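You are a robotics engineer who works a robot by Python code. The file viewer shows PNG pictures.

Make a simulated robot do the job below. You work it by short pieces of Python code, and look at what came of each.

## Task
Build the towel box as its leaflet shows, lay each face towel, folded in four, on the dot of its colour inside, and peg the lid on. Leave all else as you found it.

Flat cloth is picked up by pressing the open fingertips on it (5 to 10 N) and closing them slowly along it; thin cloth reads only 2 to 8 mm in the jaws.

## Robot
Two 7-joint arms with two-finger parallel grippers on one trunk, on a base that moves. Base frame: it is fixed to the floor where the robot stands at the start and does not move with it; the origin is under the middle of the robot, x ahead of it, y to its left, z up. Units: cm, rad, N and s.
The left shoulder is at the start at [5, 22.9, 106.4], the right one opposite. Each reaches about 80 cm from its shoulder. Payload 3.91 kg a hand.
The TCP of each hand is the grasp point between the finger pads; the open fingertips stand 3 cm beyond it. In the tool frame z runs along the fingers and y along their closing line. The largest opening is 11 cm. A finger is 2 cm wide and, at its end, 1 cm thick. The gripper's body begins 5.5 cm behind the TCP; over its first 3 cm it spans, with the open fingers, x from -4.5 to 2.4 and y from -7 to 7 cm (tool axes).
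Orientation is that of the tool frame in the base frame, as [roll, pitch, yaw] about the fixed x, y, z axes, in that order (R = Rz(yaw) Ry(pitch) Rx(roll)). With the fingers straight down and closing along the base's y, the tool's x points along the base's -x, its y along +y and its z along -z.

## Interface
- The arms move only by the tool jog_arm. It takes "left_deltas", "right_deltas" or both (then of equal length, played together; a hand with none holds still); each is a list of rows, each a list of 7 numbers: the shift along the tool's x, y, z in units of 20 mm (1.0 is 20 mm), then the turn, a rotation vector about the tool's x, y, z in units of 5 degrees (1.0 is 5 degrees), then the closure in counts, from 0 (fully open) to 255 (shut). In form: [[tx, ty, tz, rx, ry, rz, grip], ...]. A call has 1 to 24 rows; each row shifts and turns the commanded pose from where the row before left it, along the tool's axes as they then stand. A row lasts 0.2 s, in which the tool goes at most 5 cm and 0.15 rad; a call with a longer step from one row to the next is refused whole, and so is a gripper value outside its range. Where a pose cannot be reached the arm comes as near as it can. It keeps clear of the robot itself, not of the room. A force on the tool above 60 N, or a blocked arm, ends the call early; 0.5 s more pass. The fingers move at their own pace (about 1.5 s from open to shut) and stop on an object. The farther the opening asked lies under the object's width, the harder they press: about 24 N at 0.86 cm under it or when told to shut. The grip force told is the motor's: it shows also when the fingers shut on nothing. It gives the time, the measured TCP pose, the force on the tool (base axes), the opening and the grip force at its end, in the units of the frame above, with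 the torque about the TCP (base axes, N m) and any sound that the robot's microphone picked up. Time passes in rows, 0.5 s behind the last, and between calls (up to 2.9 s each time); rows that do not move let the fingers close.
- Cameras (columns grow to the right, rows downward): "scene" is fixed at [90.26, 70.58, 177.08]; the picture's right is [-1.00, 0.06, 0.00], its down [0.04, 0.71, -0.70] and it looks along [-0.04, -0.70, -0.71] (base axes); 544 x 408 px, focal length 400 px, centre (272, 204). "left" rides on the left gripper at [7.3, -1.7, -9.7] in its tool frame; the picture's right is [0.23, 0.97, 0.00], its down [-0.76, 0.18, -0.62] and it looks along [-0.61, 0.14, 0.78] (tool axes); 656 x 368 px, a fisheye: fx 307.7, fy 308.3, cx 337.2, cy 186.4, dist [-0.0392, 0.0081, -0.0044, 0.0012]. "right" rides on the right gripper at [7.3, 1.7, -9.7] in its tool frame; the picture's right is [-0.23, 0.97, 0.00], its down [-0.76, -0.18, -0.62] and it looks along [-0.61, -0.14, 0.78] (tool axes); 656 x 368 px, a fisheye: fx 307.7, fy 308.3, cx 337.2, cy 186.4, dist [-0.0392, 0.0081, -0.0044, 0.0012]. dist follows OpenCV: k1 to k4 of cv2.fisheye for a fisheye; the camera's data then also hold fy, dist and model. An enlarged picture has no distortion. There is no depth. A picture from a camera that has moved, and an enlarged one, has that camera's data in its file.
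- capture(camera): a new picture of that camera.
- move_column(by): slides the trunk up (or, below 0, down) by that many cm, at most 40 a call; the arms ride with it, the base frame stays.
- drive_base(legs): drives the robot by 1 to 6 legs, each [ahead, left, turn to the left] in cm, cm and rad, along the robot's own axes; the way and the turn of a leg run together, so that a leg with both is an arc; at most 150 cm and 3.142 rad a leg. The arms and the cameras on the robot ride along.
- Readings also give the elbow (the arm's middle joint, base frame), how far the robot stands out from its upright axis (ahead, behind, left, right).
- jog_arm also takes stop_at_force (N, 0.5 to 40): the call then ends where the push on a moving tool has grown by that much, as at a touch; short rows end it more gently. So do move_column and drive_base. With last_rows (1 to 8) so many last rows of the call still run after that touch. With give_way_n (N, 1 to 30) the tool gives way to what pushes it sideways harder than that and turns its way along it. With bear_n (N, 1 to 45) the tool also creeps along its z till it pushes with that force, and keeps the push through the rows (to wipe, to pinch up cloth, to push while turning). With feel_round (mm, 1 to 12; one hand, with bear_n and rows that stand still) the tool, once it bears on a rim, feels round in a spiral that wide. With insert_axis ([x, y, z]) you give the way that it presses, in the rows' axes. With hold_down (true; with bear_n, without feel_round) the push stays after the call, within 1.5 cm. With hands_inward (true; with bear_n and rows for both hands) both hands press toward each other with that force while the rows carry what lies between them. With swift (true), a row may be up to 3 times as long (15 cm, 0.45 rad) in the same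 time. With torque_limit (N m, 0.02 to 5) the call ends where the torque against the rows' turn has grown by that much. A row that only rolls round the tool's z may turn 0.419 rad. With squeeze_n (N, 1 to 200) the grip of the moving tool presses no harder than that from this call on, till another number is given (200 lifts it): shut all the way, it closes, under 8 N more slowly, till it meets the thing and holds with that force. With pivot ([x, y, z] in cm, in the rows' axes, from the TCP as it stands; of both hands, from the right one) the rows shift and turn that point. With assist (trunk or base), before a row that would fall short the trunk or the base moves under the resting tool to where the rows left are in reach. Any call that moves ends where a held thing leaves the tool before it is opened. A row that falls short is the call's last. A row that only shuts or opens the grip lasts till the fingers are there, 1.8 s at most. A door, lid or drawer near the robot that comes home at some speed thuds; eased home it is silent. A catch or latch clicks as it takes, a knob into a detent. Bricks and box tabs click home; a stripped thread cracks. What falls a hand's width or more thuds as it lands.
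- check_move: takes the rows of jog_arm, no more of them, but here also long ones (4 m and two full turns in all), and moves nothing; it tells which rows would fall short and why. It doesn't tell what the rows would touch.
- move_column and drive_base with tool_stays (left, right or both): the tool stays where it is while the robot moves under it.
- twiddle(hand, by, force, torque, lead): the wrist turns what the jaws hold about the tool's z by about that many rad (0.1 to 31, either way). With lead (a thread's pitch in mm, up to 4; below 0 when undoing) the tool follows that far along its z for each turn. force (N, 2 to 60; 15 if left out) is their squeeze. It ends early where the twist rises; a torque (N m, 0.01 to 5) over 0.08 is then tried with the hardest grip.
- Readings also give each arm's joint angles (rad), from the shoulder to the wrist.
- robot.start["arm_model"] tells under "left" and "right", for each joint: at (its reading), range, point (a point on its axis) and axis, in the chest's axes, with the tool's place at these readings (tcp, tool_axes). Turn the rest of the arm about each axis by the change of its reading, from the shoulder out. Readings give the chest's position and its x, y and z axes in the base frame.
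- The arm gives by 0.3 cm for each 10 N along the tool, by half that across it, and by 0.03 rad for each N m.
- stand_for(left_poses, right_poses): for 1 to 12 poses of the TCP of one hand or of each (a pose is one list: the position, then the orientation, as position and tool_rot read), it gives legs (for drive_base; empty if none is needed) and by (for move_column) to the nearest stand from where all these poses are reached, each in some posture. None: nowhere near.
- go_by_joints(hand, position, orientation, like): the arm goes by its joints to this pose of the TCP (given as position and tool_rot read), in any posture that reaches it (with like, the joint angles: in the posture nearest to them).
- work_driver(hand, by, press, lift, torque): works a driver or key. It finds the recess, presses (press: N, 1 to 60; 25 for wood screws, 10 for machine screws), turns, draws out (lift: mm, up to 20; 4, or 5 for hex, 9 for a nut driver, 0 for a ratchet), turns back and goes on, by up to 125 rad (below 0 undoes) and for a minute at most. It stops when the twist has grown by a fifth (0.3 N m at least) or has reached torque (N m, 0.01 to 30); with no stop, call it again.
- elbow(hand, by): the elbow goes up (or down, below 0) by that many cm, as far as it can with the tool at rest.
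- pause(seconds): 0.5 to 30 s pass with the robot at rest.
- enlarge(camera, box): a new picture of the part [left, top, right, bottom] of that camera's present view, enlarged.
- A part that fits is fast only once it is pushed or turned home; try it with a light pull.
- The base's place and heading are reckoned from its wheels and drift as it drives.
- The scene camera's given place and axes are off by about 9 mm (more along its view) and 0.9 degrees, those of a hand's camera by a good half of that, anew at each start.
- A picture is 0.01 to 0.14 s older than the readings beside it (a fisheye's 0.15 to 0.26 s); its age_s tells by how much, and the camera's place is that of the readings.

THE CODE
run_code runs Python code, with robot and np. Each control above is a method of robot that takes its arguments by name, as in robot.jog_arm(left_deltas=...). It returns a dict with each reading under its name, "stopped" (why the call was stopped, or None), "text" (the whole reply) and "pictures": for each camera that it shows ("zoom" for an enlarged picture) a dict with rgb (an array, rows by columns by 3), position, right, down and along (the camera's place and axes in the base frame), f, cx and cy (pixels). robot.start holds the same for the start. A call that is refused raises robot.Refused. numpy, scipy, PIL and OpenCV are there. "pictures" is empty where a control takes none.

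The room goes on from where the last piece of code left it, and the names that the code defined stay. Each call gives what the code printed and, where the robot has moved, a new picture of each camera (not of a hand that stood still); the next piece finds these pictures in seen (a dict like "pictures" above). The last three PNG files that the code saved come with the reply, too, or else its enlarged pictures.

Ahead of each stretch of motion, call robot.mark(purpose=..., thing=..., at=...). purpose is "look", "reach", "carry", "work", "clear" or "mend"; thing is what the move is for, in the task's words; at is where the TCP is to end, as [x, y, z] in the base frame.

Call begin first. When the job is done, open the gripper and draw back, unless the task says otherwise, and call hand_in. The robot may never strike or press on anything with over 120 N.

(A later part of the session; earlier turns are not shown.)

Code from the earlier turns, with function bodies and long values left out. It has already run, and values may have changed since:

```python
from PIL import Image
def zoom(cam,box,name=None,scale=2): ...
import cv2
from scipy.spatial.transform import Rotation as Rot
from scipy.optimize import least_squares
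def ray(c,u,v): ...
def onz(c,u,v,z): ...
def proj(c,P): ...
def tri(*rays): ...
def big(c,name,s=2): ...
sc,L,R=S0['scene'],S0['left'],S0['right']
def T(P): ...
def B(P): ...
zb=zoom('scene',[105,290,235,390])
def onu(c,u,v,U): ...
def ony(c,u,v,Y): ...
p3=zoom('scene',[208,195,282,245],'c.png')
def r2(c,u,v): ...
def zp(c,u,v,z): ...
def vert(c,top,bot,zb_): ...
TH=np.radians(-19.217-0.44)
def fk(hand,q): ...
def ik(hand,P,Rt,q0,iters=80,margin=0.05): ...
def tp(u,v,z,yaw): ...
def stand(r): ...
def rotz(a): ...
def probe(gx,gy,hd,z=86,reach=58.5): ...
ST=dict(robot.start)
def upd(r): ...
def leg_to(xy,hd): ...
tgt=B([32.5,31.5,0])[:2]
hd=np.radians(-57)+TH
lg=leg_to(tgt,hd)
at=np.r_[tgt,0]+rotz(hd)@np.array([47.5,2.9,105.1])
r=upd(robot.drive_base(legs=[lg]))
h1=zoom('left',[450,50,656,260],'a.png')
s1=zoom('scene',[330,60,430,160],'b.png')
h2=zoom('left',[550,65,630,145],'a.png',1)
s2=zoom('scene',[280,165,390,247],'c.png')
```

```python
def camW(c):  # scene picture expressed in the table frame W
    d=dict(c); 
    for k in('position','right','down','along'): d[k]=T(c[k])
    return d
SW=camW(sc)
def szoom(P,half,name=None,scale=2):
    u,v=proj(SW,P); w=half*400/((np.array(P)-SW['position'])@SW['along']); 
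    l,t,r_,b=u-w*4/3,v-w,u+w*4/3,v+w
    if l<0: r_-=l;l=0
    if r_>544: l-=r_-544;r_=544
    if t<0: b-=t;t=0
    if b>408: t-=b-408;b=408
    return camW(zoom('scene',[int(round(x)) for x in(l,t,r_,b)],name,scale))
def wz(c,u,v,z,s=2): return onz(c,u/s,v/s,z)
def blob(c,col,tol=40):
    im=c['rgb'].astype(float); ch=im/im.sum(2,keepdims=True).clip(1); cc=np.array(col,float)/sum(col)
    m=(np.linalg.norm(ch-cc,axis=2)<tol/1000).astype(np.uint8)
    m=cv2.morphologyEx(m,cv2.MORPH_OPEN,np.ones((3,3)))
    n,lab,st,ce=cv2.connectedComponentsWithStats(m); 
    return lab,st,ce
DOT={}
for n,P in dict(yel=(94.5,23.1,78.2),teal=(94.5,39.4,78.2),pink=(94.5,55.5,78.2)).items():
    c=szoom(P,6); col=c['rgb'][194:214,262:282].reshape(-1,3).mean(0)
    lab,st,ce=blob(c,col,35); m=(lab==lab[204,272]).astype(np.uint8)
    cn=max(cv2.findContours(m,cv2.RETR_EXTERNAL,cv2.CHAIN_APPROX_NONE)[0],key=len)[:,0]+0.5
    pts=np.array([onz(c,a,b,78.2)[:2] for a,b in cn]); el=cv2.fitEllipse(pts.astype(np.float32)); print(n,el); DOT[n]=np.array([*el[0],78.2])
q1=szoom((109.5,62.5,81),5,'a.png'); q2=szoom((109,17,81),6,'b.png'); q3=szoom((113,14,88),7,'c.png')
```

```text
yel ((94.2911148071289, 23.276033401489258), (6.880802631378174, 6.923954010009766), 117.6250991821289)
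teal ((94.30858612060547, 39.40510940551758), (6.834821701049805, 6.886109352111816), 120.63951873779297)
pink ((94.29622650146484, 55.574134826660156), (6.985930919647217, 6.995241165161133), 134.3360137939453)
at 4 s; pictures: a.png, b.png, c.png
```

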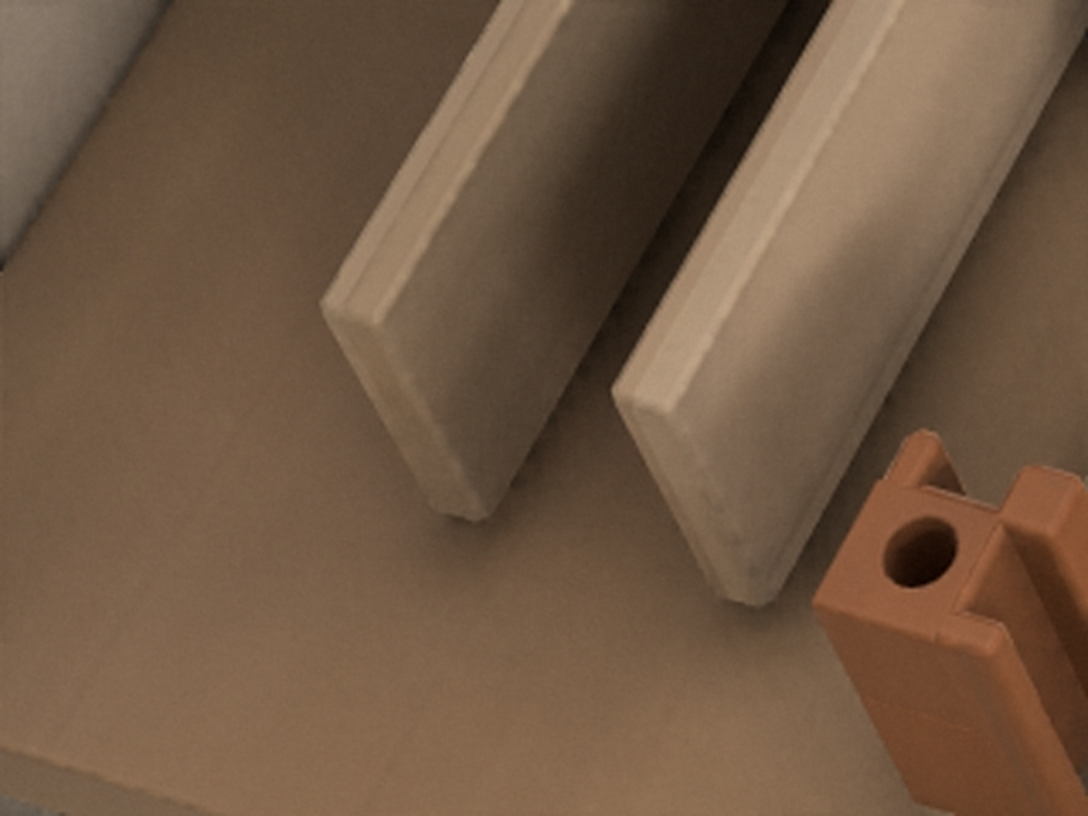

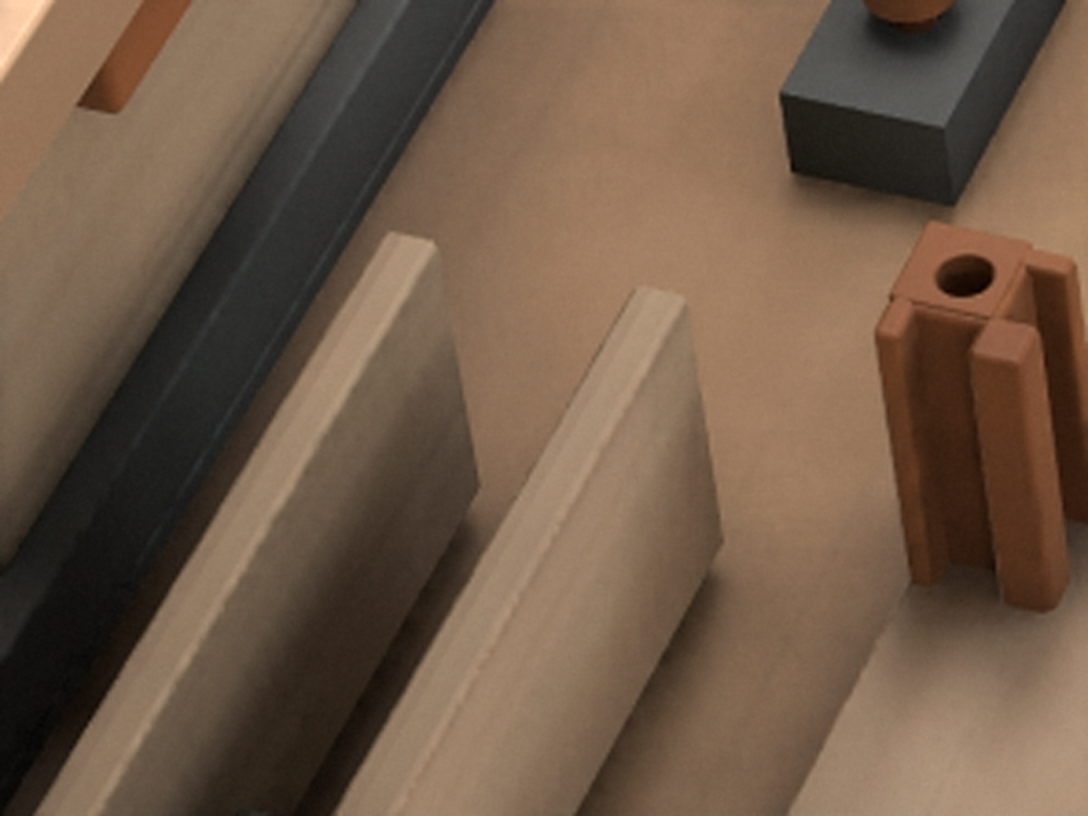

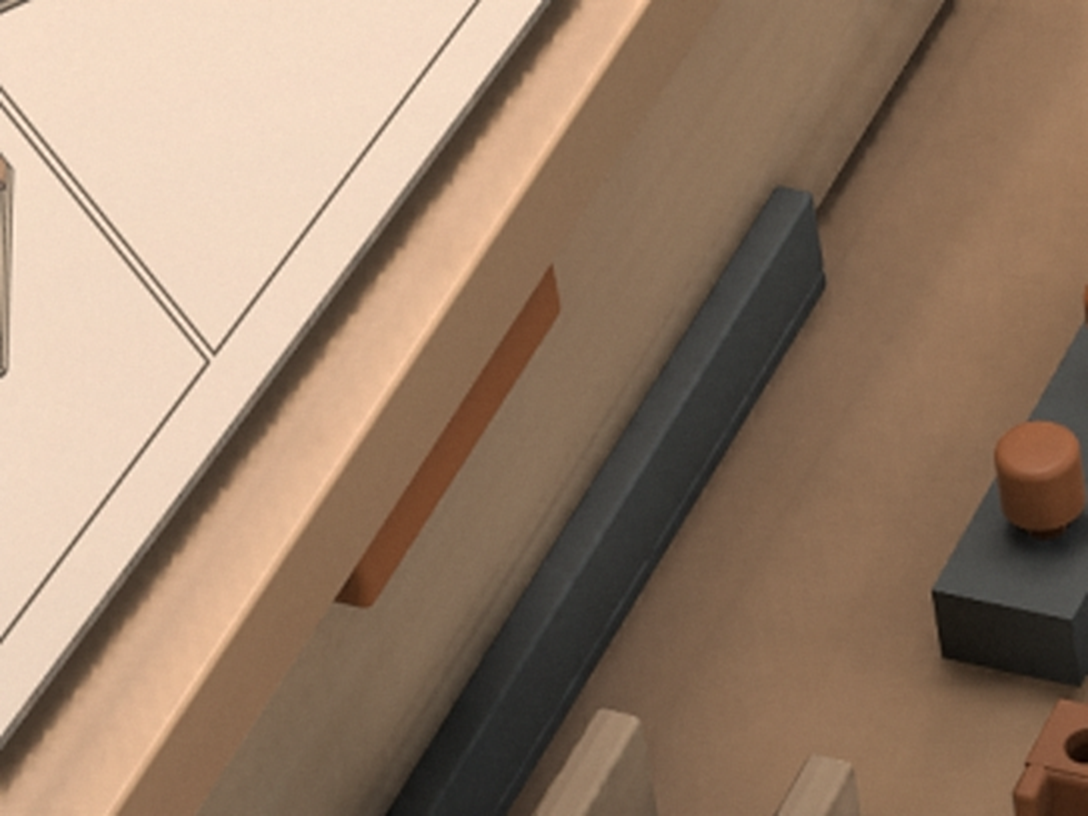

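```python
print('A',[wz(q1,u,v,83.4) for u,v in[(612,392),(672,414)]],[wz(q2,u,v,83.4) for u,v in[(638,286),(688,294)]])
print('B',[wz(q1,u,v,83.4) for u,v in[(320,303),(381,325)]],[wz(q2,u,v,83.4) for u,v in[(388,231),(438,240)]])
print('A bottom',wz(q1,750,603,77.8),wz(q2,721,543,77.8),'B bottom',wz(q1,462,517,77.8),wz(q2,479,487,77.8))
s2w=camW(s2)
PT=dict(hNR=np.array([85.75,15.15,83.8]),hFR=np.array([102.78,15.2,83.8]),hNL=np.array([85.72,63.83,83.8]),hFL=np.array([102.78,63.86,83.8]),
 tealNR=wz(s2w,914,266,77.9),tealFR=wz(s2w,239,131,77.9),tealFL=wz(s2w,64,605,77.9),pinkFR=wz(s2w,70,641,77.9),tabNR=wz(s2w,960,247,77.6),**DOT)
print(PT)
def Rtool(rpy): return Rot.from_euler('xyz',rpy).as_matrix()
def pose(hand,S=None):
    S=S or ST; return np.array(S[hand+'_position'],float),Rtool(S[hand+'_tool_rot'])
OBS=[]   # (stand, hand, view id, tool pose, cam dict, W point, pixel)
def dotpix(c,P,guess,tol=35):
    g=np.array(guess,int); col=c['rgb'][g[1]-3:g[1]+4,g[0]-3:g[0]+4].reshape(-1,3).mean(0)
    lab,st,ce=blob(c,col,tol); m=(lab==lab[g[1],g[0]]).astype(np.uint8)
    cn=max(cv2.findContours(m,cv2.RETR_EXTERNAL,cv2.CHAIN_APPROX_NONE)[0],key=len)[:,0]+0.5
    pts=np.array([onz(c,a,b,P[2])[:2] for a,b in cn]); el=cv2.fitEllipse(pts.astype(np.float32))
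    return proj(c,[*el[0],P[2]]),el[1]
def addobs(st,hand,vid,c,P,px,S=None):
    OBS.append(dict(st=st,hand=hand,vid=vid,pose=pose(hand,S),c={k:v for k,v in c.items() if k!='rgb'},P=np.array(P,float),px=np.array(px,float)))
px,ax=dotpix(h2,DOT['yel'],(395,320)); print(px,ax)
addobs(1,'left',1,h2,DOT['yel'],px)
addobs(1,'left',1,h2,PT['hNR'],(228.5,360.5)); addobs(1,'left',1,h2,PT['hFR'],(305.5,622.5)); addobs(1,'left',1,h2,PT['pinkFR'],(29,261))
for n,p in dict(tealNR=(130,834),tealFL=(657,845),tealFR=(354,1057),tabNR=(93,843)).items(): addobs(1,'left',1,h1,PT[n],np.array(p)/2)
p,Rt=pose('left')
for uv in [(312,722),(605,673)]:
    o,d=r2(s1,*uv); Q=o+d*((p[2]-3)-o[2])/d[2]; print(Rt.T@(Q-p))
```

```text
A [array([107.54,  62.96,  83.4 ]), array([106.69,  63.01,  83.4 ])] [array([107.49,  16.41,  83.4 ]), array([106.72,  16.36,  83.4 ])]
B [array([111.55,  62.95,  83.4 ]), array([110.68,  62.99,  83.4 ])] [array([111.49,  16.41,  83.4 ]), array([110.7 ,  16.37,  83.4 ])]
A bottom [107.18  62.94  77.8 ] [106.9   16.27  77.8 ] B bottom [111.26  62.96  77.8 ] [110.9   16.24  77.8 ]
{'hNR': array([85.75, 15.15, 83.8 ]), 'hFR': array([102.78,  15.2 ,  83.8 ]), 'hNL': array([85.72, 63.83, 83.8 ]), 'hFL': array([102.78,  63.86,  83.8 ]), 'tealNR': array([ 55.89, -12.72,  77.9 ]), 'tealFR': array([ 81.04, -12.98,  77.9 ]), 'tealFL': array([81.25, 11.76, 77.9 ]), 'pinkFR': array([80.65, 13.23, 77.9 ]), 'tabNR': array([ 54.37, -14.54,  77.6 ]), 'yel': array([94.29, 23.28, 78.2 ]), 'teal': array([94.31, 39.41, 78.2 ]), 'pink': array([94.3 , 55.57, 78.2 ])}
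[389.08 325.58] (7.046513557434082, 7.165867805480957)
[0.3  5.7  3.01]
[ 0.7  -6.23  3.  ]
at 4 s; pictures: none, as the robot has not moved
```

```python
SOBS=[]  # scene camera sees a point fixed in the tool
def addsobs(st,hand,vid,cW,Ptool,px,sig=0.15,S=None):
    SOBS.append(dict(st=st,hand=hand,vid=vid,pose=pose(hand,S),c={k:v for k,v in cW.items() if k!='rgb'},P=np.array(Ptool,float),px=np.array(px,float),sig=sig))
ZOBS=[]  # touches: (stand, hand, vid, pose, tool point, z in W)
addsobs(1,'left',1,camW(s1),(0.6,6,3),(156,361.5),0.3); addsobs(1,'left',1,camW(s1),(0.6,-6,3),(302.5,337),0.3)
C0=np.array([94.26,39.5,80.]); CAL={}
def rv(x): return Rot.from_rotvec(x).as_matrix()
def solve(verbose=True):
    sts=sorted({o['st'] for o in OBS+SOBS+ZOBS}); vids=sorted({o['vid'] for o in OBS+SOBS+ZOBS})
    def unpack(x):
        c=dict(s=x[0],tilt=x[1:3],tz=x[3],cam=dict(left=x[4:10],right=x[10:16]),hand=dict(left=x[16:22],right=x[22:28])); i=28
        c['st']={s:x[i+3*k:i+3*k+3] for k,s in enumerate(sts)}; i+=3*len(sts)
        c['v']={v:x[i+6*k:i+6*k+6] for k,v in enumerate(vids)}
        return c
    def truepose(c,o):
        p,Rt=o['pose']; v=c['v'][o['vid']]+c['hand'][o['hand']]; return p+v[:3],rv(v[3:])@Rt
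    def res(x):
        c=unpack(x); r=[c['s']/0.01,*(c['tilt']/0.005),c['tz']/1.0]
        for h in('left','right'):
            r+=list(c['cam'][h][:3]/0.3)+list(c['cam'][h][3:]/0.005)+list(c['hand'][h][:3]/0.15)+list(c['hand'][h][3:]/0.004)
        for s in sts: r+=list(c['st'][s]/[5,5,0.05])
        for v in vids: r+=list(c['v'][v]/[.1,.1,.1,.003,.003,.003])
        out=[]
        for o in OBS:
            p0,R0=o['pose']; p,Rt=truepose(c,o); cc=c['cam'][o['hand']]
            cp=R0.T@(o['c']['position']-p0)+cc[:3]; og,d=ray(o['c'],*o['px']); d=rv(cc[3:])@(R0.T@d)
            q=Rt.T@(W2R(o['P'],o['st'],c)-p)-cp
            e=q-d*(q@d); out.append(e/(o.get('sig',0.05)+0.001*np.linalg.norm(q)))
        for o in SOBS:
            p,Rt=truepose(c,o); q=R2W(p+Rt@o['P'],o['st'],c); og,d=ray(o['c'],*o['px']); q=q-og
            out.append((q-d*(q@d))/o['sig'])
        for o in ZOBS:
            p,Rt=truepose(c,o); q=R2W(p+Rt@o['P'],o['st'],c); out.append(np.array([0,0,(q[2]-o['z'])/0.07]))
        res.out=out
        return np.r_[r,np.concatenate(out)]
    n=28+3*len(sts)+6*len(vids); s=least_squares(res,np.zeros(n),loss='soft_l1',f_scale=2); res(s.x)
    CAL.clear(); CAL.update(unpack(s.x))
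    if verbose:
        print('scale',round(CAL['s'],4),'tilt deg',np.degrees(CAL['tilt']),'tz',round(CAL['tz'],2),'stand',{k:(v[:2],round(np.degrees(v[2]),2)) for k,v in CAL['st'].items()})
        for h in('left','right'): print(h,'cam',CAL['cam'][h][:3],np.degrees(CAL['cam'][h][3:]),'hand',CAL['hand'][h][:3],np.degrees(CAL['hand'][h][3:]))
        print('res',np.array([np.linalg.norm(e) for e in res.out]).round(1))
def RW(st,c=None):
    c=c or CAL; return rotz(TH+c['st'][st][2])@rv([*c['tilt'],0])
def W2R(P,st,c=None):
    c=c or CAL; return B(C0)+np.array([*c['st'][st][:2],c['tz']])+RW(st,c)@((np.array(P,float)-C0)*(1+c['s']))
def R2W(P,st,c=None):
    c=c or CAL; return C0+RW(st,c).T@(np.array(P,float)-B(C0)-np.array([*c['st'][st][:2],c['tz']]))/(1+c['s'])
solve()
STAND=1
print(R2W(ST['chest position'],1),R2W(np.array(ST['chest position'])+np.array(ST['chest axes']).T@[5,22.9,0],1))
```

```text
scale -0.0007 tilt deg [ 0.1 -0. ] tz 0.59 stand {1: (array([-0.14,  1.71]), np.float64(1.22))}
left cam [ 0.15 -0.25  0.06] [ 0.16 -0.06  0.03] hand [ 0.   -0.   -0.01] [-0.08  0.05 -0.01]
right cam [-0. -0.  0.] [-0. -0. -0.] hand [ 0. -0. -0.] [0. 0. 0.]
res [1.  1.4 1.1 0.8 2.  0.4 0.8 3.2 0.6 0.4]
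[ 32.98  31.68 105.84] [ 55.09  39.52 105.83]
at 4 s; pictures: none, as the robot has not moved
```

```python
from scipy.spatial.transform import Slerp
def ori(yaw,tilt=0,roll=0):
    """tool x toward yaw (deg, table frame), fingers down; tilt leans the wrist toward tool +x"""
    a=np.radians(yaw); x=np.array([np.cos(a),np.sin(a),0]); z=np.array([0,0,-1.]); y=np.cross(z,x)
    return np.c_[x,y,z]@rv([0,-np.radians(tilt),0])@rv([np.radians(roll),0,0])
def G(op): return float(np.clip(255*(1-op/11.0),0,255))
GRIP=dict(left=0.,right=0.)
def toR(hand,P,Rw):
    h=CAL['hand'][hand]; return W2R(P,STAND)-h[:3], rv(-h[3:])@RW(STAND)@Rw
def here(hand,S=None):
    p,Rt=pose(hand,S); h=CAL['hand'][hand]; return R2W(p+h[:3],STAND), RW(STAND).T@rv(h[3:])@Rt
def sample(hand,wps,v=4.0,w=0.125,smooth=True,ns=None):
    """wps: (P,R,grip or None[,speed]) in W -> list of (p,R,g) in the robot frame"""
    p,Rt=pose(hand); g=GRIP[hand]; out=[(p,Rt,g)]
    for i,wp in enumerate(wps):
        P,Rw,g1=wp[:3]; vv=wp[3] if len(wp)>3 else v
        p1,R1=toR(hand,P,Rw); g1=g if g1 is None else g1
        dr=Rot.from_matrix(Rt.T@R1).as_rotvec()
        n=ns[i] if ns else max(1,int(np.ceil(max(np.linalg.norm(p1-p)/vv,np.linalg.norm(dr)/w)-1e-6)))
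        for k in range(1,n+1): out.append((p+(p1-p)*k/n,Rt@rv(dr*k/n),g+(g1-g)*k/n))
        p,Rt,g=p1,R1,g1
    if smooth and len(out)>2:
        e=[out[0]]+out+[out[-1]]; o2=[out[0]]
        for a,b,c in zip(e[:-2],e[1:-1],e[2:]):
            o2.append((.25*a[0]+.5*b[0]+.25*c[0],Rot.from_matrix([a[1],b[1],c[1]]).mean([.25,.5,.25]).as_matrix(),b[2]))
        out=o2+[out[-1]]
    return out
def torows(path):
    rows=[]
    for (p0,R0,_),(p1,R1,g) in zip(path[:-1],path[1:]):
        rows.append([float(x) for x in [*(R0.T@(p1-p0)/2),*(Rot.from_matrix(R0.T@R1).as_rotvec()/np.radians(5)),round(g)]])
    return rows
def brief(r,hands):
    for h in hands:
        P,Rw=here(h); zt=Rw[:,2]
        print(h,'W',P,'x',Rw[:,0].round(3),'z',zt.round(3),'F',RW(STAND).T@np.array(ST[h+'_force']),'M',RW(STAND).T@np.array(ST[h+'_moment']),'open',ST[h+'_opening'],'gf',ST[h+'_grip_force'],'\n   q',np.array(ST[h+'_joint angles']),'elbow',R2W(ST[h+'_elbow'],STAND),'chest z',ST['chest position'][2])
    known=('clock','left_','right_','trunk travel','robot x','stands out','chest')
    ex=[l for l in r['text'].split('\n') if l and not l.startswith(known)]
    print('t',ST['clock'],'stopped:',r['stopped'],ex)
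def play(rowsd,quiet=False,**kw):
    n=len(next(iter(rowsd.values()))); k=int(np.ceil(n/24)); sz=int(np.ceil(n/k))
    for i in range(0,n,sz):
        r=upd(robot.jog_arm(**{h+'_deltas':rw[i:i+sz] for h,rw in rowsd.items()},**kw))
        for h,rw in rowsd.items(): GRIP[h]=rw[i:i+sz][-1][6]
        if r['stopped']: break
    if not quiet or r['stopped']: brief(r,rowsd.keys())
    return r
def go(hand,wps,v=4.0,w=0.125,smooth=True,quiet=False,**kw):
    return play({hand:torows(sample(hand,wps,v,w,smooth))},quiet=quiet,**kw)
def check(hand,wps,**kw):
    rows=torows(sample(hand,wps,**kw)); n=len(rows)
    if n>24:
        path=sample(hand,wps,**kw); idx=np.unique(np.linspace(0,len(path)-1,25).round().astype(int)); rows=torows([path[i] for i in idx])
    r=robot.check_move(**{hand+'_deltas':rows}); print(n,'rows;',r['text']); return r
def mark(purpose,thing,P): robot.mark(purpose=purpose,thing=thing,at=[round(float(a),1) for a in W2R(P,STAND)])
print(here('left'))
RA=ori(270,25); print(RA)
wps=[((80,14,97),ori(190,12),G(6)),((101,36,91),ori(262,25),G(2.6)),((107.1,39.0,89),RA,None,2.5)]
r=check('left',wps); print(r.keys())
r=check('left',wps+[((107.1,39.0,83.6),RA,None)])
```

```text
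(array([ 60.49,  -7.61, 104.58]), array([[-0.53,  0.85, -0.  ],
       [ 0.85,  0.53,  0.  ],
       [ 0.  , -0.  , -1.  ]]))
[[-0.   -1.    0.  ]
 [-0.91  0.    0.42]
 [-0.42  0.   -0.91]]
26 rows; every row is in reach
dict_keys(['stopped', 'text', 'every row is in reach', 'pictures'])
28 rows; every row is in reach
at 4 s; pictures: scene
```

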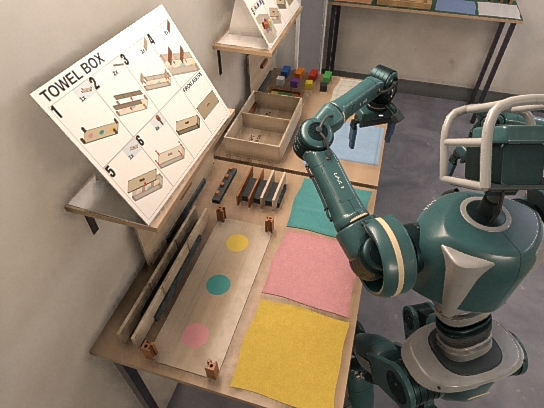

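```python
mark('reach','long wall',(107.1,39,83.6))
r=go('left',[((78,12,97),ori(180,10),G(7)),((95,31,91.5),ori(250,23),G(3.0))],w=0.135)
```

```text
left W [95.08 30.94 91.39] x [-0.32 -0.86 -0.39] z [ 0.13  0.37 -0.92] F [-0.47 -0.79 -0.5 ] M [ 0.11 -0.07 -0.01] open 2.99 gf 0.0 
   q [ 2.11  1.5  -2.04  1.82 -1.76  1.96 -0.65] elbow [ 83.4   52.5  107.03] chest z 106.38
t 8.8 stopped: None ["left joints allow a turn about the tool's z of: [2.269, -3.491]"]
at 9 s; pictures: scene, left
```

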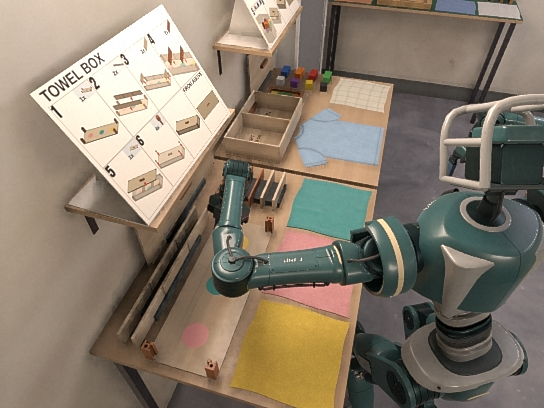

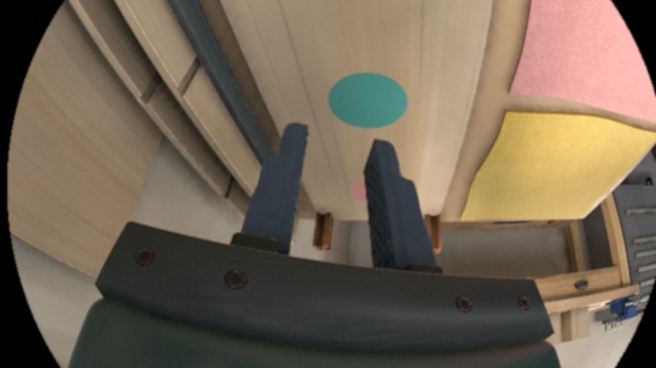

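```python
def hcam(hand,c,S=None):
    """hand picture -> calibrated camera in W"""
    p0,R0=pose(hand,S); P,Rw=here(hand,S); cc=CAL['cam'][hand]; d=dict(c)
    d['position']=P+Rw@(R0.T@(c['position']-p0)+cc[:3])
    for k in('right','down','along'): d[k]=Rw@rv(cc[3:])@R0.T@c[k]
    return d
def hzoom(hand,P,half=30,name=None,scale=1):
    c=hcam(hand,robot.capture(camera=hand)['pictures'][hand]); u,v=proj(c,P)
    l,t,r_,b=max(0,u-half),max(0,v-half),min(656,u+half),min(368,v+half)
    return zoom(hand,[int(l),int(t),int(r_),int(b)],name,scale)
def hdot(hand,vid,n):
    z=hzoom(hand,DOT[n],55); zw=hcam(hand,z); px,ax=dotpix(zw,DOT[n],proj(zw,DOT[n])); print(n,px,proj(zw,DOT[n]),ax)
    addobs(STAND,hand,vid,z,DOT[n],px)
hdot('left',2,'teal')
h4=zoom('left',[295,190,455,270],'a.png',2); print(proj(hcam('left',h4),PT['hNL'])*2,proj(hcam('left',h4),PT['hFL'])*2)
h5=zoom('left',[440,70,600,230],'b.png',1)
s3=szoom((80,52,78),16,'c.png')
```

```text
teal [265.19 371.02] [309.35 359.02] (6.95948600769043, 6.9983391761779785)
[1144.47  812.88] [230.7  774.77]
at 9 s; pictures: a.png, b.png, c.png
```

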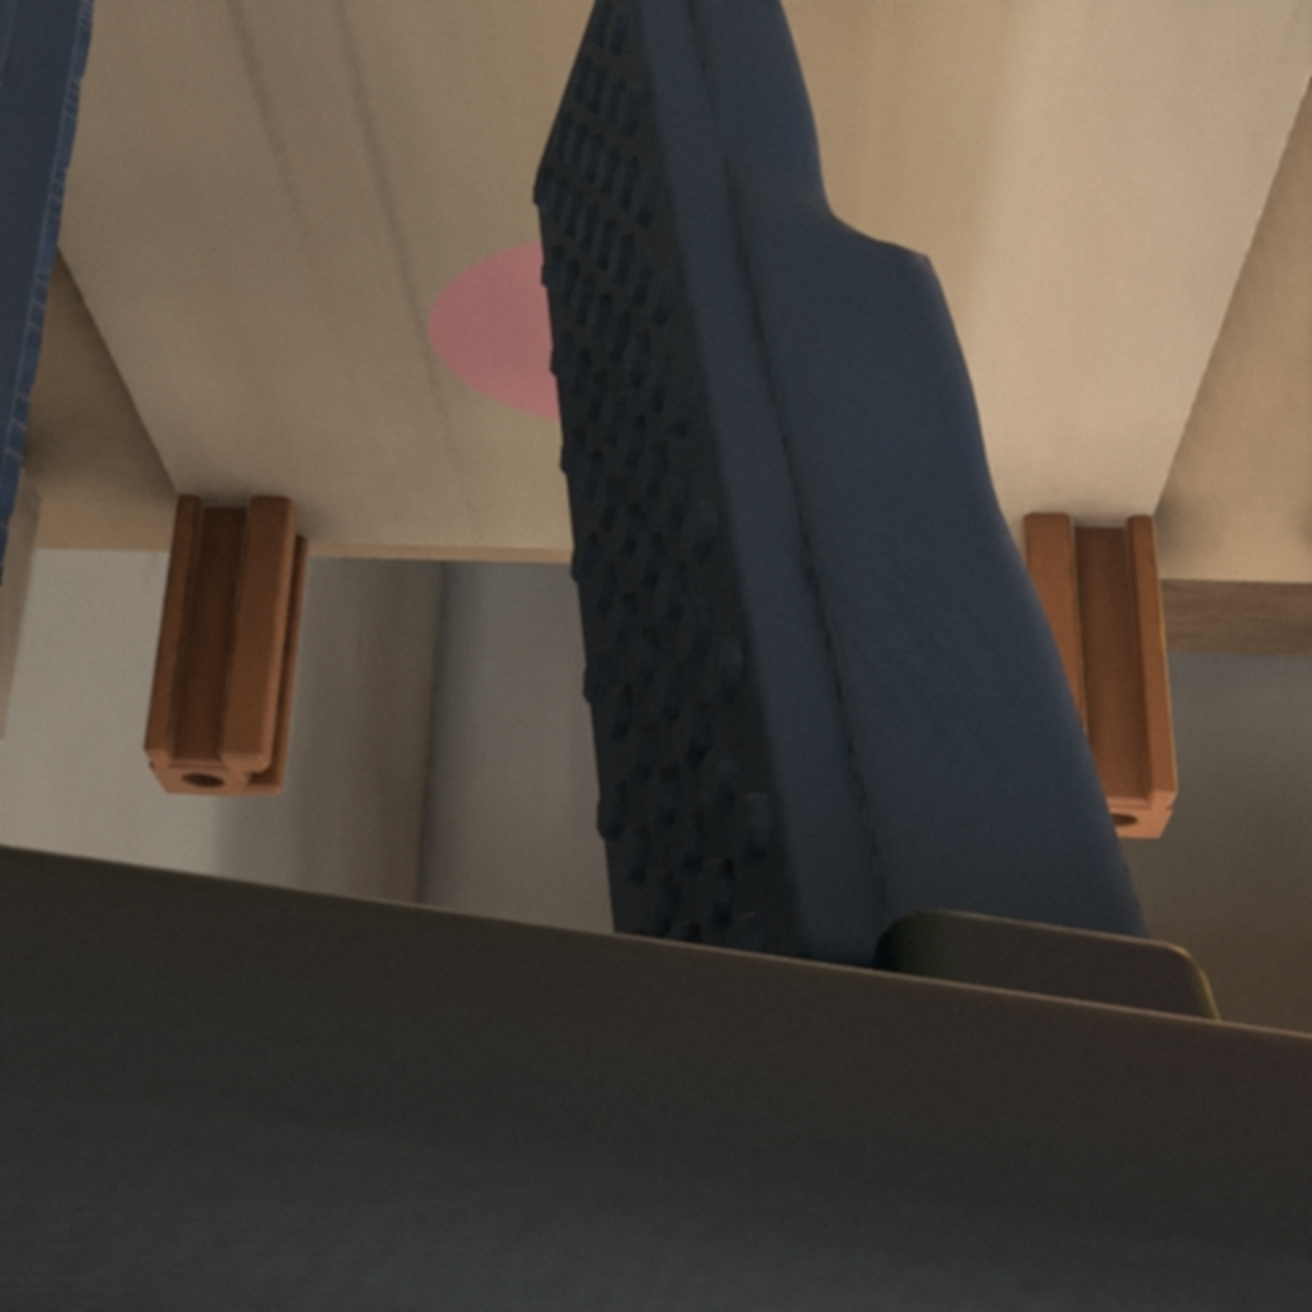

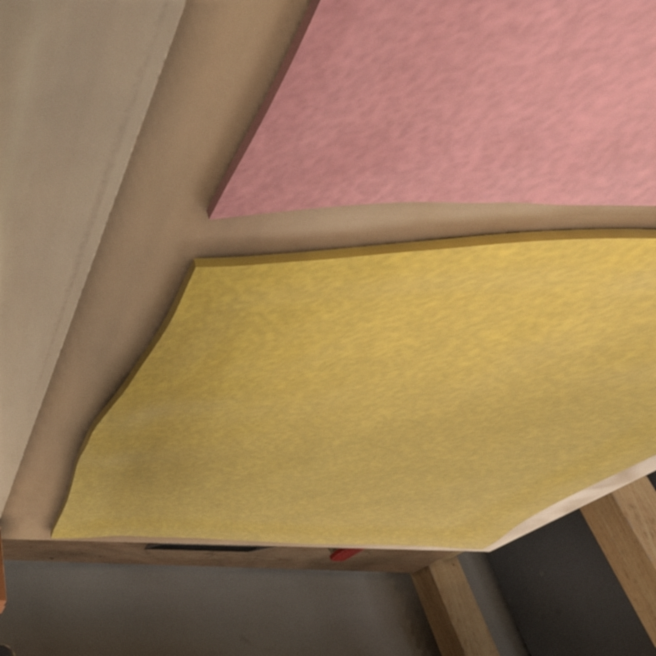

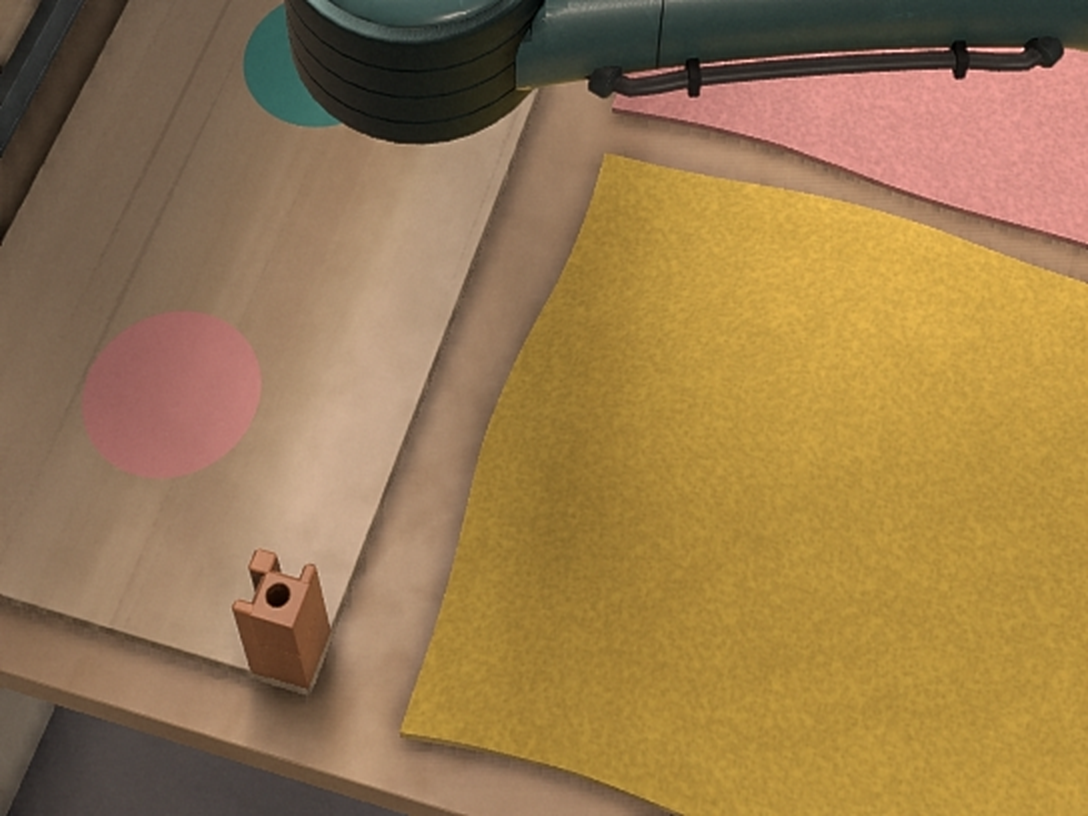

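```python
PT.update(pinkFL=wz(s3,611,108,77.9),yelFR=wz(s3,606,153,77.9),yelFL=wz(s3,401,731,77.9))
addobs(1,'left',2,h4,PT['hFL'],(101.3,389.5)); addobs(1,'left',2,h4,PT['hNL'],(559,409.5))
addobs(1,'left',2,h5,PT['pinkFL'],(213,219)); addobs(1,'left',2,h5,PT['yelFR'],(196,266)); addobs(1,'left',2,h5,PT['yelFL'],(57,537))
solve(); print(CAL['v']); print(here('left'))
RA=ori(270,10)
r=go('left',[((105,38,88.5),RA,G(2.6)),((107.1,39.4,87.5),RA,None)],v=3.5,w=0.1)
```

```text
scale 0.0037 tilt deg [0.23 0.05] tz 0.58 stand {1: (array([0.4 , 1.74]), np.float64(1.1))}
left cam [ 0.22  0.05 -0.01] [ 0.38 -0.06  0.14] hand [-0.   -0.   -0.01] [-0.13 -0.11 -0.18]
right cam [-0. -0.  0.] [-0.  0.  0.] hand [-0.  0.  0.] [ 0.  0. -0.]
res [0.7 1.5 1.3 0.8 2.5 0.4 0.8 2.7 1.2 0.9 1.2 0.8 1.4 4.  1.4 1. ]
{1: array([ 0.03, -0.02,  0.02, -0.  , -0.  ,  0.  ]), 2: array([-0.03,  0.02, -0.03, -0.  , -0.  , -0.  ])}
(array([94.58, 30.81, 91.37]), array([[-0.32, -0.94,  0.13],
       [-0.86,  0.34,  0.37],
       [-0.39, -0.  , -0.92]]))
left W [107.    39.39  87.55] x [ 0.01 -0.98 -0.17] z [ 0.    0.17 -0.98] F [-0.32 -0.32 -0.2 ] M [ 0.03 -0.04  0.  ] open 2.67 gf 0.1 
   q [ 2.    1.54 -2.    1.2  -1.7   1.69 -0.9 ] elbow [ 82.44  53.27 105.94] chest z 106.38
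t 11.0 stopped: None ["left joints allow a turn about the tool's z of: [2.094, -3.84]"]
at 11 s; pictures: scene, left
```

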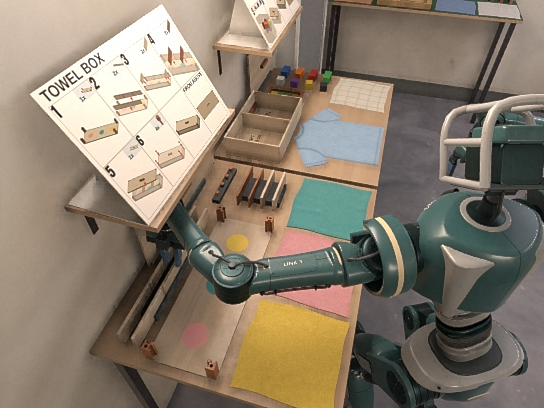

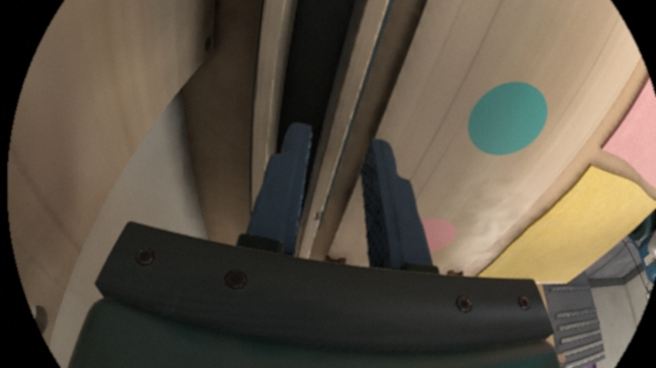

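```python
from PIL import ImageDraw
def overlay(c,segs,name,scale=2,pts=(),col=(255,0,0)):
    im=Image.fromarray(c['rgb']); im=im.resize((im.width*scale,im.height*scale),Image.LANCZOS); d=ImageDraw.Draw(im)
    for sg in segs:
        a,b=np.array(sg[0],float),np.array(sg[1],float); cc=sg[2] if len(sg)>2 else col
        ps=[tuple(proj(c,a+(b-a)*t)*scale) for t in np.linspace(0,1,20) if (a+(b-a)*t-c['position'])@c['along']>0.5]
        if len(ps)>1: d.line(ps,fill=cc,width=1)
    for P in pts:
        u,v=proj(c,P)*scale; d.line([(u-6,v),(u+6,v)],fill=(0,255,0)); d.line([(u,v-6),(u,v+6)],fill=(0,255,0))
    im.save(name)
def boxsegs(P,Rw,lo,hi,col=(255,0,0)):
    cs=[np.array([x,y,z]) for x in(lo[0],hi[0]) for y in(lo[1],hi[1]) for z in(lo[2],hi[2])]
    return [(P+Rw@a,P+Rw@b,col) for i,a in enumerate(cs) for b in cs[i+1:] if (np.abs(a-b)>1e-9).sum()==1]
def fingers(hand,col=(0,255,255)):
    P,Rw=here(hand); o=ST[hand+'_opening']/2
    return boxsegs(P,Rw,(-1,o,0),(1,o+1,3),col)+boxsegs(P,Rw,(-1,-o-1,0),(1,-o,3),col)
I3=np.eye(3); O=np.zeros(3)
wA=boxsegs(O,I3,(106.71,16.35,77.8),(107.51,62.97,83.35)); wB=boxsegs(O,I3,(110.7,16.35,77.8),(111.5,62.97,83.35))
hdot('left',3,'teal')
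h6=zoom('left',[240,20,440,260]); overlay(hcam('left',h6),wA+wB+fingers('left'),'a.png')
s4=szoom((107.1,40,86),6); overlay(s4,wA+fingers('left'),'b.png')
```

```text
teal [290.22 352.91] [265.37 371.78] (6.928901672363281, 6.978875160217285)
at 11 s; pictures: a.png, b.png
```

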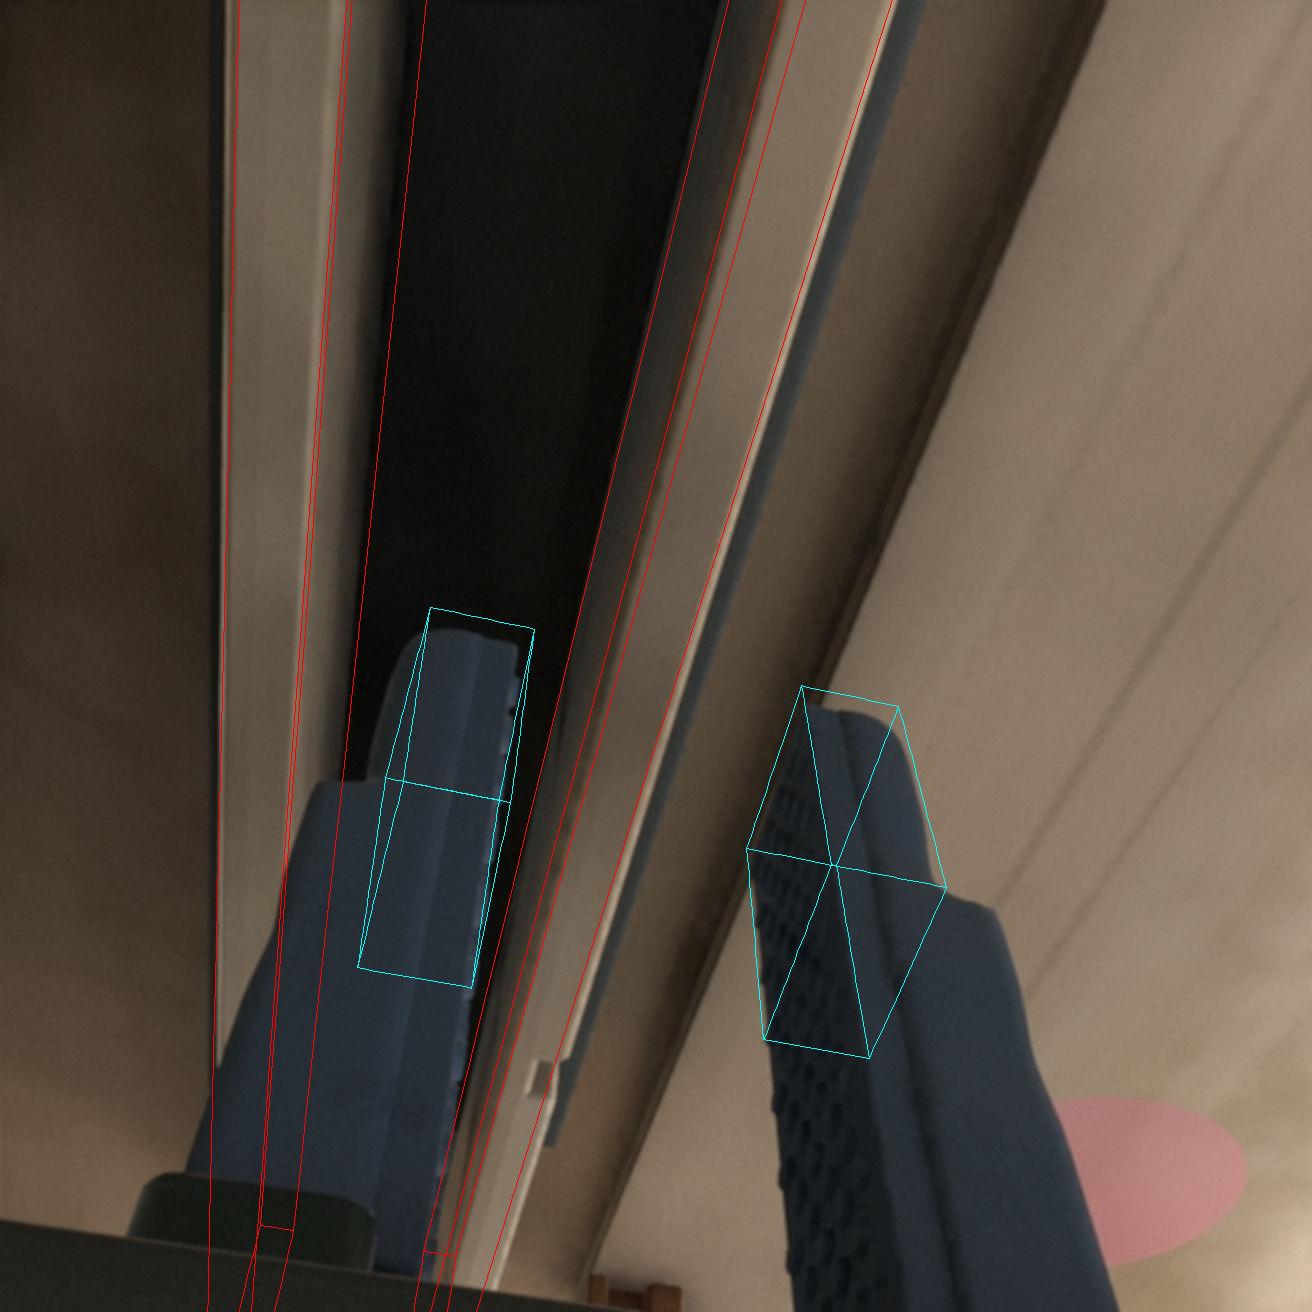

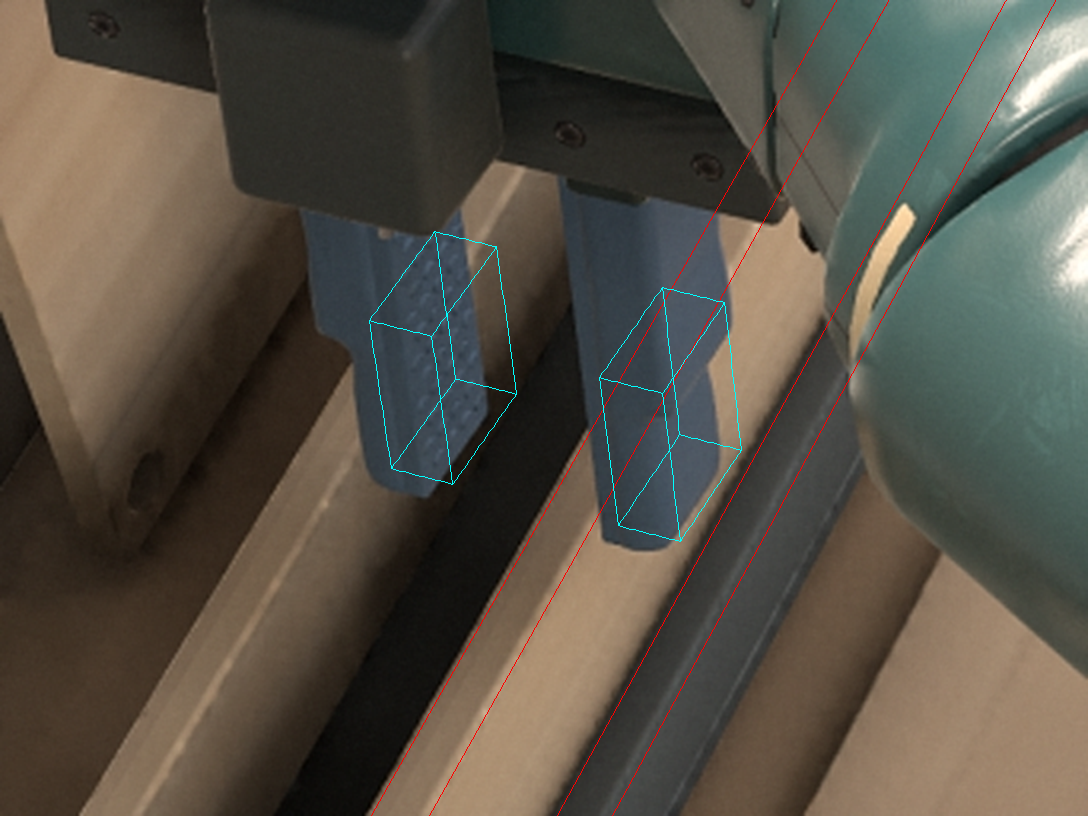

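```python
o=ST['left_opening']/2
addsobs(1,'left',3,s4,(-.9,-o,3),(215,248.5),0.07); addsobs(1,'left',3,s4,(.9,-o,3),(244,206),0.07); addsobs(1,'left',3,s4,(-.9,o,3),(302,270.5),0.07)
TOBS=[]
def addtobs(hand,c,Pt,px):
    p0,R0=pose(hand); og,d=ray(c,*px); TOBS.append(dict(hand=hand,cp=R0.T@(c['position']-p0),d=R0.T@d,P=np.array(Pt,float)))
addtobs('left',h6,(.9,-o,3),(259,323)); addtobs('left',h6,(.9,o,3),(403,353)); addtobs('left',h6,(-.9,o,3),(376,425))
import inspect
def solve(verbose=True):
    sts=sorted({o['st'] for o in OBS+SOBS+ZOBS}); vids=sorted({o['vid'] for o in OBS+SOBS+ZOBS})
    def unpack(x):
        c=dict(s=x[0],tilt=x[1:3],tz=x[3],cam=dict(left=x[4:10],right=x[10:16]),hand=dict(left=x[16:22],right=x[22:28])); i=28
        c['st']={s:x[i+3*k:i+3*k+3] for k,s in enumerate(sts)}; i+=3*len(sts)
        c['v']={v:x[i+6*k:i+6*k+6] for k,v in enumerate(vids)}
        return c
    for o in OBS:
        if 'd' not in o:
            p0,R0=o['pose']; o['cp']=R0.T@(o['c']['position']-p0); o['d']=R0.T@ray(o['c'],*o['px'])[1]
    def res(x):
        c=unpack(x); r=[c['s']/0.01,*(c['tilt']/0.005),c['tz']/1.0]
        for h in('left','right'):
            r+=list(c['cam'][h][:3]/0.3)+list(c['cam'][h][3:]/0.005)+list(c['hand'][h][:3]/0.15)+list(c['hand'][h][3:]/0.004)
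        for s in sts: r+=list(c['st'][s]/[5,5,0.05])
        for v in vids: r+=list(c['v'][v]/[.12,.12,.12,.003,.003,.003])
        Rc={h:rv(c['cam'][h][3:]) for h in('left','right')}; cache={}
        Rs={s:RW(s,c) for s in sts}; ts={s:B(C0)+np.array([*c['st'][s][:2],c['tz']]) for s in sts}
        def tp_(o):
            k=(o['vid'],o['hand'])
            if k not in cache:
                p,Rt=o['pose']; v=c['v'][o['vid']]+c['hand'][o['hand']]; s=o['st']
                cache[k]=(C0+Rs[s].T@(p+v[:3]-ts[s])/(1+c['s']),Rs[s].T@rv(v[3:])@Rt)
            return cache[k]
        out=[]
        for o in OBS:
            p,Rt=tp_(o); d=Rc[o['hand']]@o['d']; q=Rt.T@(o['P']-p)*(1+c['s'])-o['cp']-c['cam'][o['hand']][:3]
            out.append((q-d*(q@d))/(o.get('sig',0.05)+0.001*np.linalg.norm(q)))
        for o in SOBS:
            p,Rt=tp_(o); og,d=ray(o['c'],*o['px']); q=p+Rt@o['P']/(1+c['s'])-og
            out.append((q-d*(q@d))/o['sig'])
        for o in TOBS:
            d=Rc[o['hand']]@o['d']; q=o['P']-o['cp']-c['cam'][o['hand']][:3]; out.append((q-d*(q@d))/0.05)
        for o in ZOBS:
            p,Rt=tp_(o); out.append(np.array([0,0,((p+Rt@o['P'])[2]-o['z'])/0.07]))
        res.out=out
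        return np.r_[r,np.concatenate(out)]
    n=28+3*len(sts)+6*len(vids); s=least_squares(res,np.zeros(n),loss='soft_l1',f_scale=2); res(s.x)
    CAL.clear(); CAL.update(unpack(s.x))
    if verbose:
        print('scale',round(CAL['s'],4),'tilt deg',np.degrees(CAL['tilt']),'tz',round(CAL['tz'],2),'stand',{k:(v[:2],round(float(np.degrees(v[2])),2)) for k,v in CAL['st'].items()})
        for h in('left','right'): print(h,'cam',CAL['cam'][h][:3],np.degrees(CAL['cam'][h][3:]),'hand',CAL['hand'][h][:3],np.degrees(CAL['hand'][h][3:]))
        print('res',np.array([np.linalg.norm(e) for e in res.out]).round(1))
        for v in vids[-4:]: print('view',v,RW(STAND).T@CAL['v'][v][:3],np.degrees(RW(STAND).T@CAL['v'][v][3:]))
solve(); print(here('left'))
```

```text
scale -0.0019 tilt deg [0.15 0.12] tz 0.56 stand {1: (array([0.27, 1.47]), 0.9)}
left cam [0.25 0.07 0.14] [ 0.38 -0.05  0.28] hand [-0.   -0.   -0.01] [-0.14 -0.09 -0.23]
right cam [-0.  0.  0.] [ 0. -0. -0.] hand [ 0. -0.  0.] [0. 0. 0.]
res [0.8 1.5 1.2 0.7 2.5 0.4 0.8 2.7 1.1 0.7 1.3 0.5 1.8 4.  0.5 1.3 1.1 0.5 0.8 1.2 2.4 1.3 0.5]
view 1 [0.07 0.01 0.01] [-0.03 -0.03  0.06]
view 2 [-0.1  -0.12 -0.06] [-0.05 -0.04 -0.16]
view 3 [0.02 0.1  0.04] [ 0.02 -0.   -0.03]
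(array([107.1 ,  39.72,  87.63]), array([[ 0.01, -1.  ,  0.  ],
       [-0.99, -0.01,  0.17],
       [-0.17, -0.  , -0.99]]))
at 11 s; pictures: none, as the robot has not moved
```

```python
print('rack',vert(zb,(431,226),(445,256),77.6), vert(p3,(1050,163),(1046,228),77.6))
def grip(hand,g,n=1,**kw):
    return play({hand:[[0,0,0,0,0,0,round(g)]]*n},**kw)
r=go('left',[((107.11,39.4,83.7),RA,None)],v=2.0,stop_at_force=8)
if not r['stopped']: r=grip('left',255)
```

```text
rack (array([105.88,  54.53,  77.6 ]), array([105.91,  54.57,  79.64])) (array([85.89,  4.14, 77.6 ]), array([85.83,  4.13, 79.78]))
left W [107.1   39.43  83.66] x [-0.   -0.98 -0.17] z [ 0.    0.17 -0.98] F [-0.44 -0.26 -0.1 ] M [ 0.03 -0.05 -0.01] open 2.67 gf 0.0 
   q [ 1.91  1.53 -2.05  1.2  -1.64  1.56 -0.89] elbow [ 82.5   53.1  105.92] chest z 106.38
t 12.9 stopped: None ["left joints allow a turn about the tool's z of: [2.094, -3.84]"]
left W [107.1   39.43  83.66] x [-0.   -0.98 -0.17] z [ 0.    0.17 -0.98] F [-0.25 -0.19 -0.  ] M [ 0.04 -0.05  0.  ] open 0.87 gf 23.8 
   q [ 1.91  1.53 -2.05  1.2  -1.64  1.56 -0.89] elbow [ 82.5   53.1  105.92] chest z 106.38
t 13.8 stopped: None ["left joints allow a turn about the tool's z of: [2.094, -3.84]"]
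at 14 s; pictures: scene, left
```

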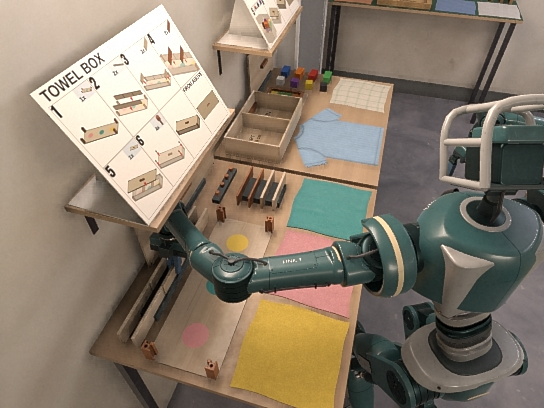

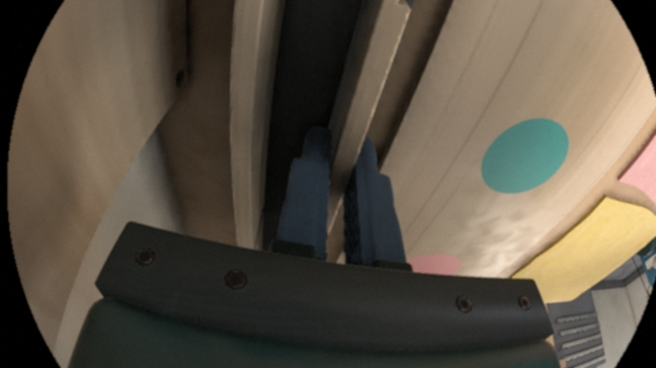

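```python
def held(hand,Pc,Rc=np.eye(3)):
    P,Rw=here(hand); return (Rw.T@(np.array(Pc,float)-P),Rw.T@Rc)
def objpose(hand,H):
    P,Rw=here(hand); return P+Rw@H[0],Rw@H[1]
def toolfor(H,Pc,Rc):
    Rw=Rc@H[1].T; return np.array(Pc,float)-Rw@H[0],Rw
HA=held('left',(107.11,39.66,80.575)); LW=np.array([.43,23.31,2.775])
def wp(H,Pc,deg,g=None,v=None):
    P,Rw=toolfor(H,Pc,rotz(np.radians(deg))); return (P,Rw,g) if v is None else (P,Rw,g,v)
wps=[wp(HA,(107.11,39.66,84),0,v=2),wp(HA,(106.9,39.66,88),0,v=2.5),wp(HA,(98,39.6,88.3),20),wp(HA,(88,39.5,88.3),70),wp(HA,(86,39.5,88.2),125),wp(HA,(85.735,39.5,87.5),180)]
check('left',wps,w=0.11)
mark('carry','long wall',wp(HA,(85.735,39.5,81),180)[0])
r=go('left',wps[:2],quiet=False,stop_at_force=12)
```

```text
36 rows; every row is in reach
left W [106.91  39.38  91.12] x [-0.   -0.98 -0.17] z [ 0.    0.17 -0.98] F [-0.31 -0.32 -1.1 ] M [ 0.04 -0.04  0.  ] open 0.87 gf 24.0 
   q [ 2.01  1.53 -1.9   1.21 -1.74  1.79 -0.91] elbow [ 82.44  53.28 106.53] chest z 106.38
t 17.2 stopped: None ["left joints allow a turn about the tool's z of: [2.094, -3.84]"]
at 17 s; pictures: scene, left
```

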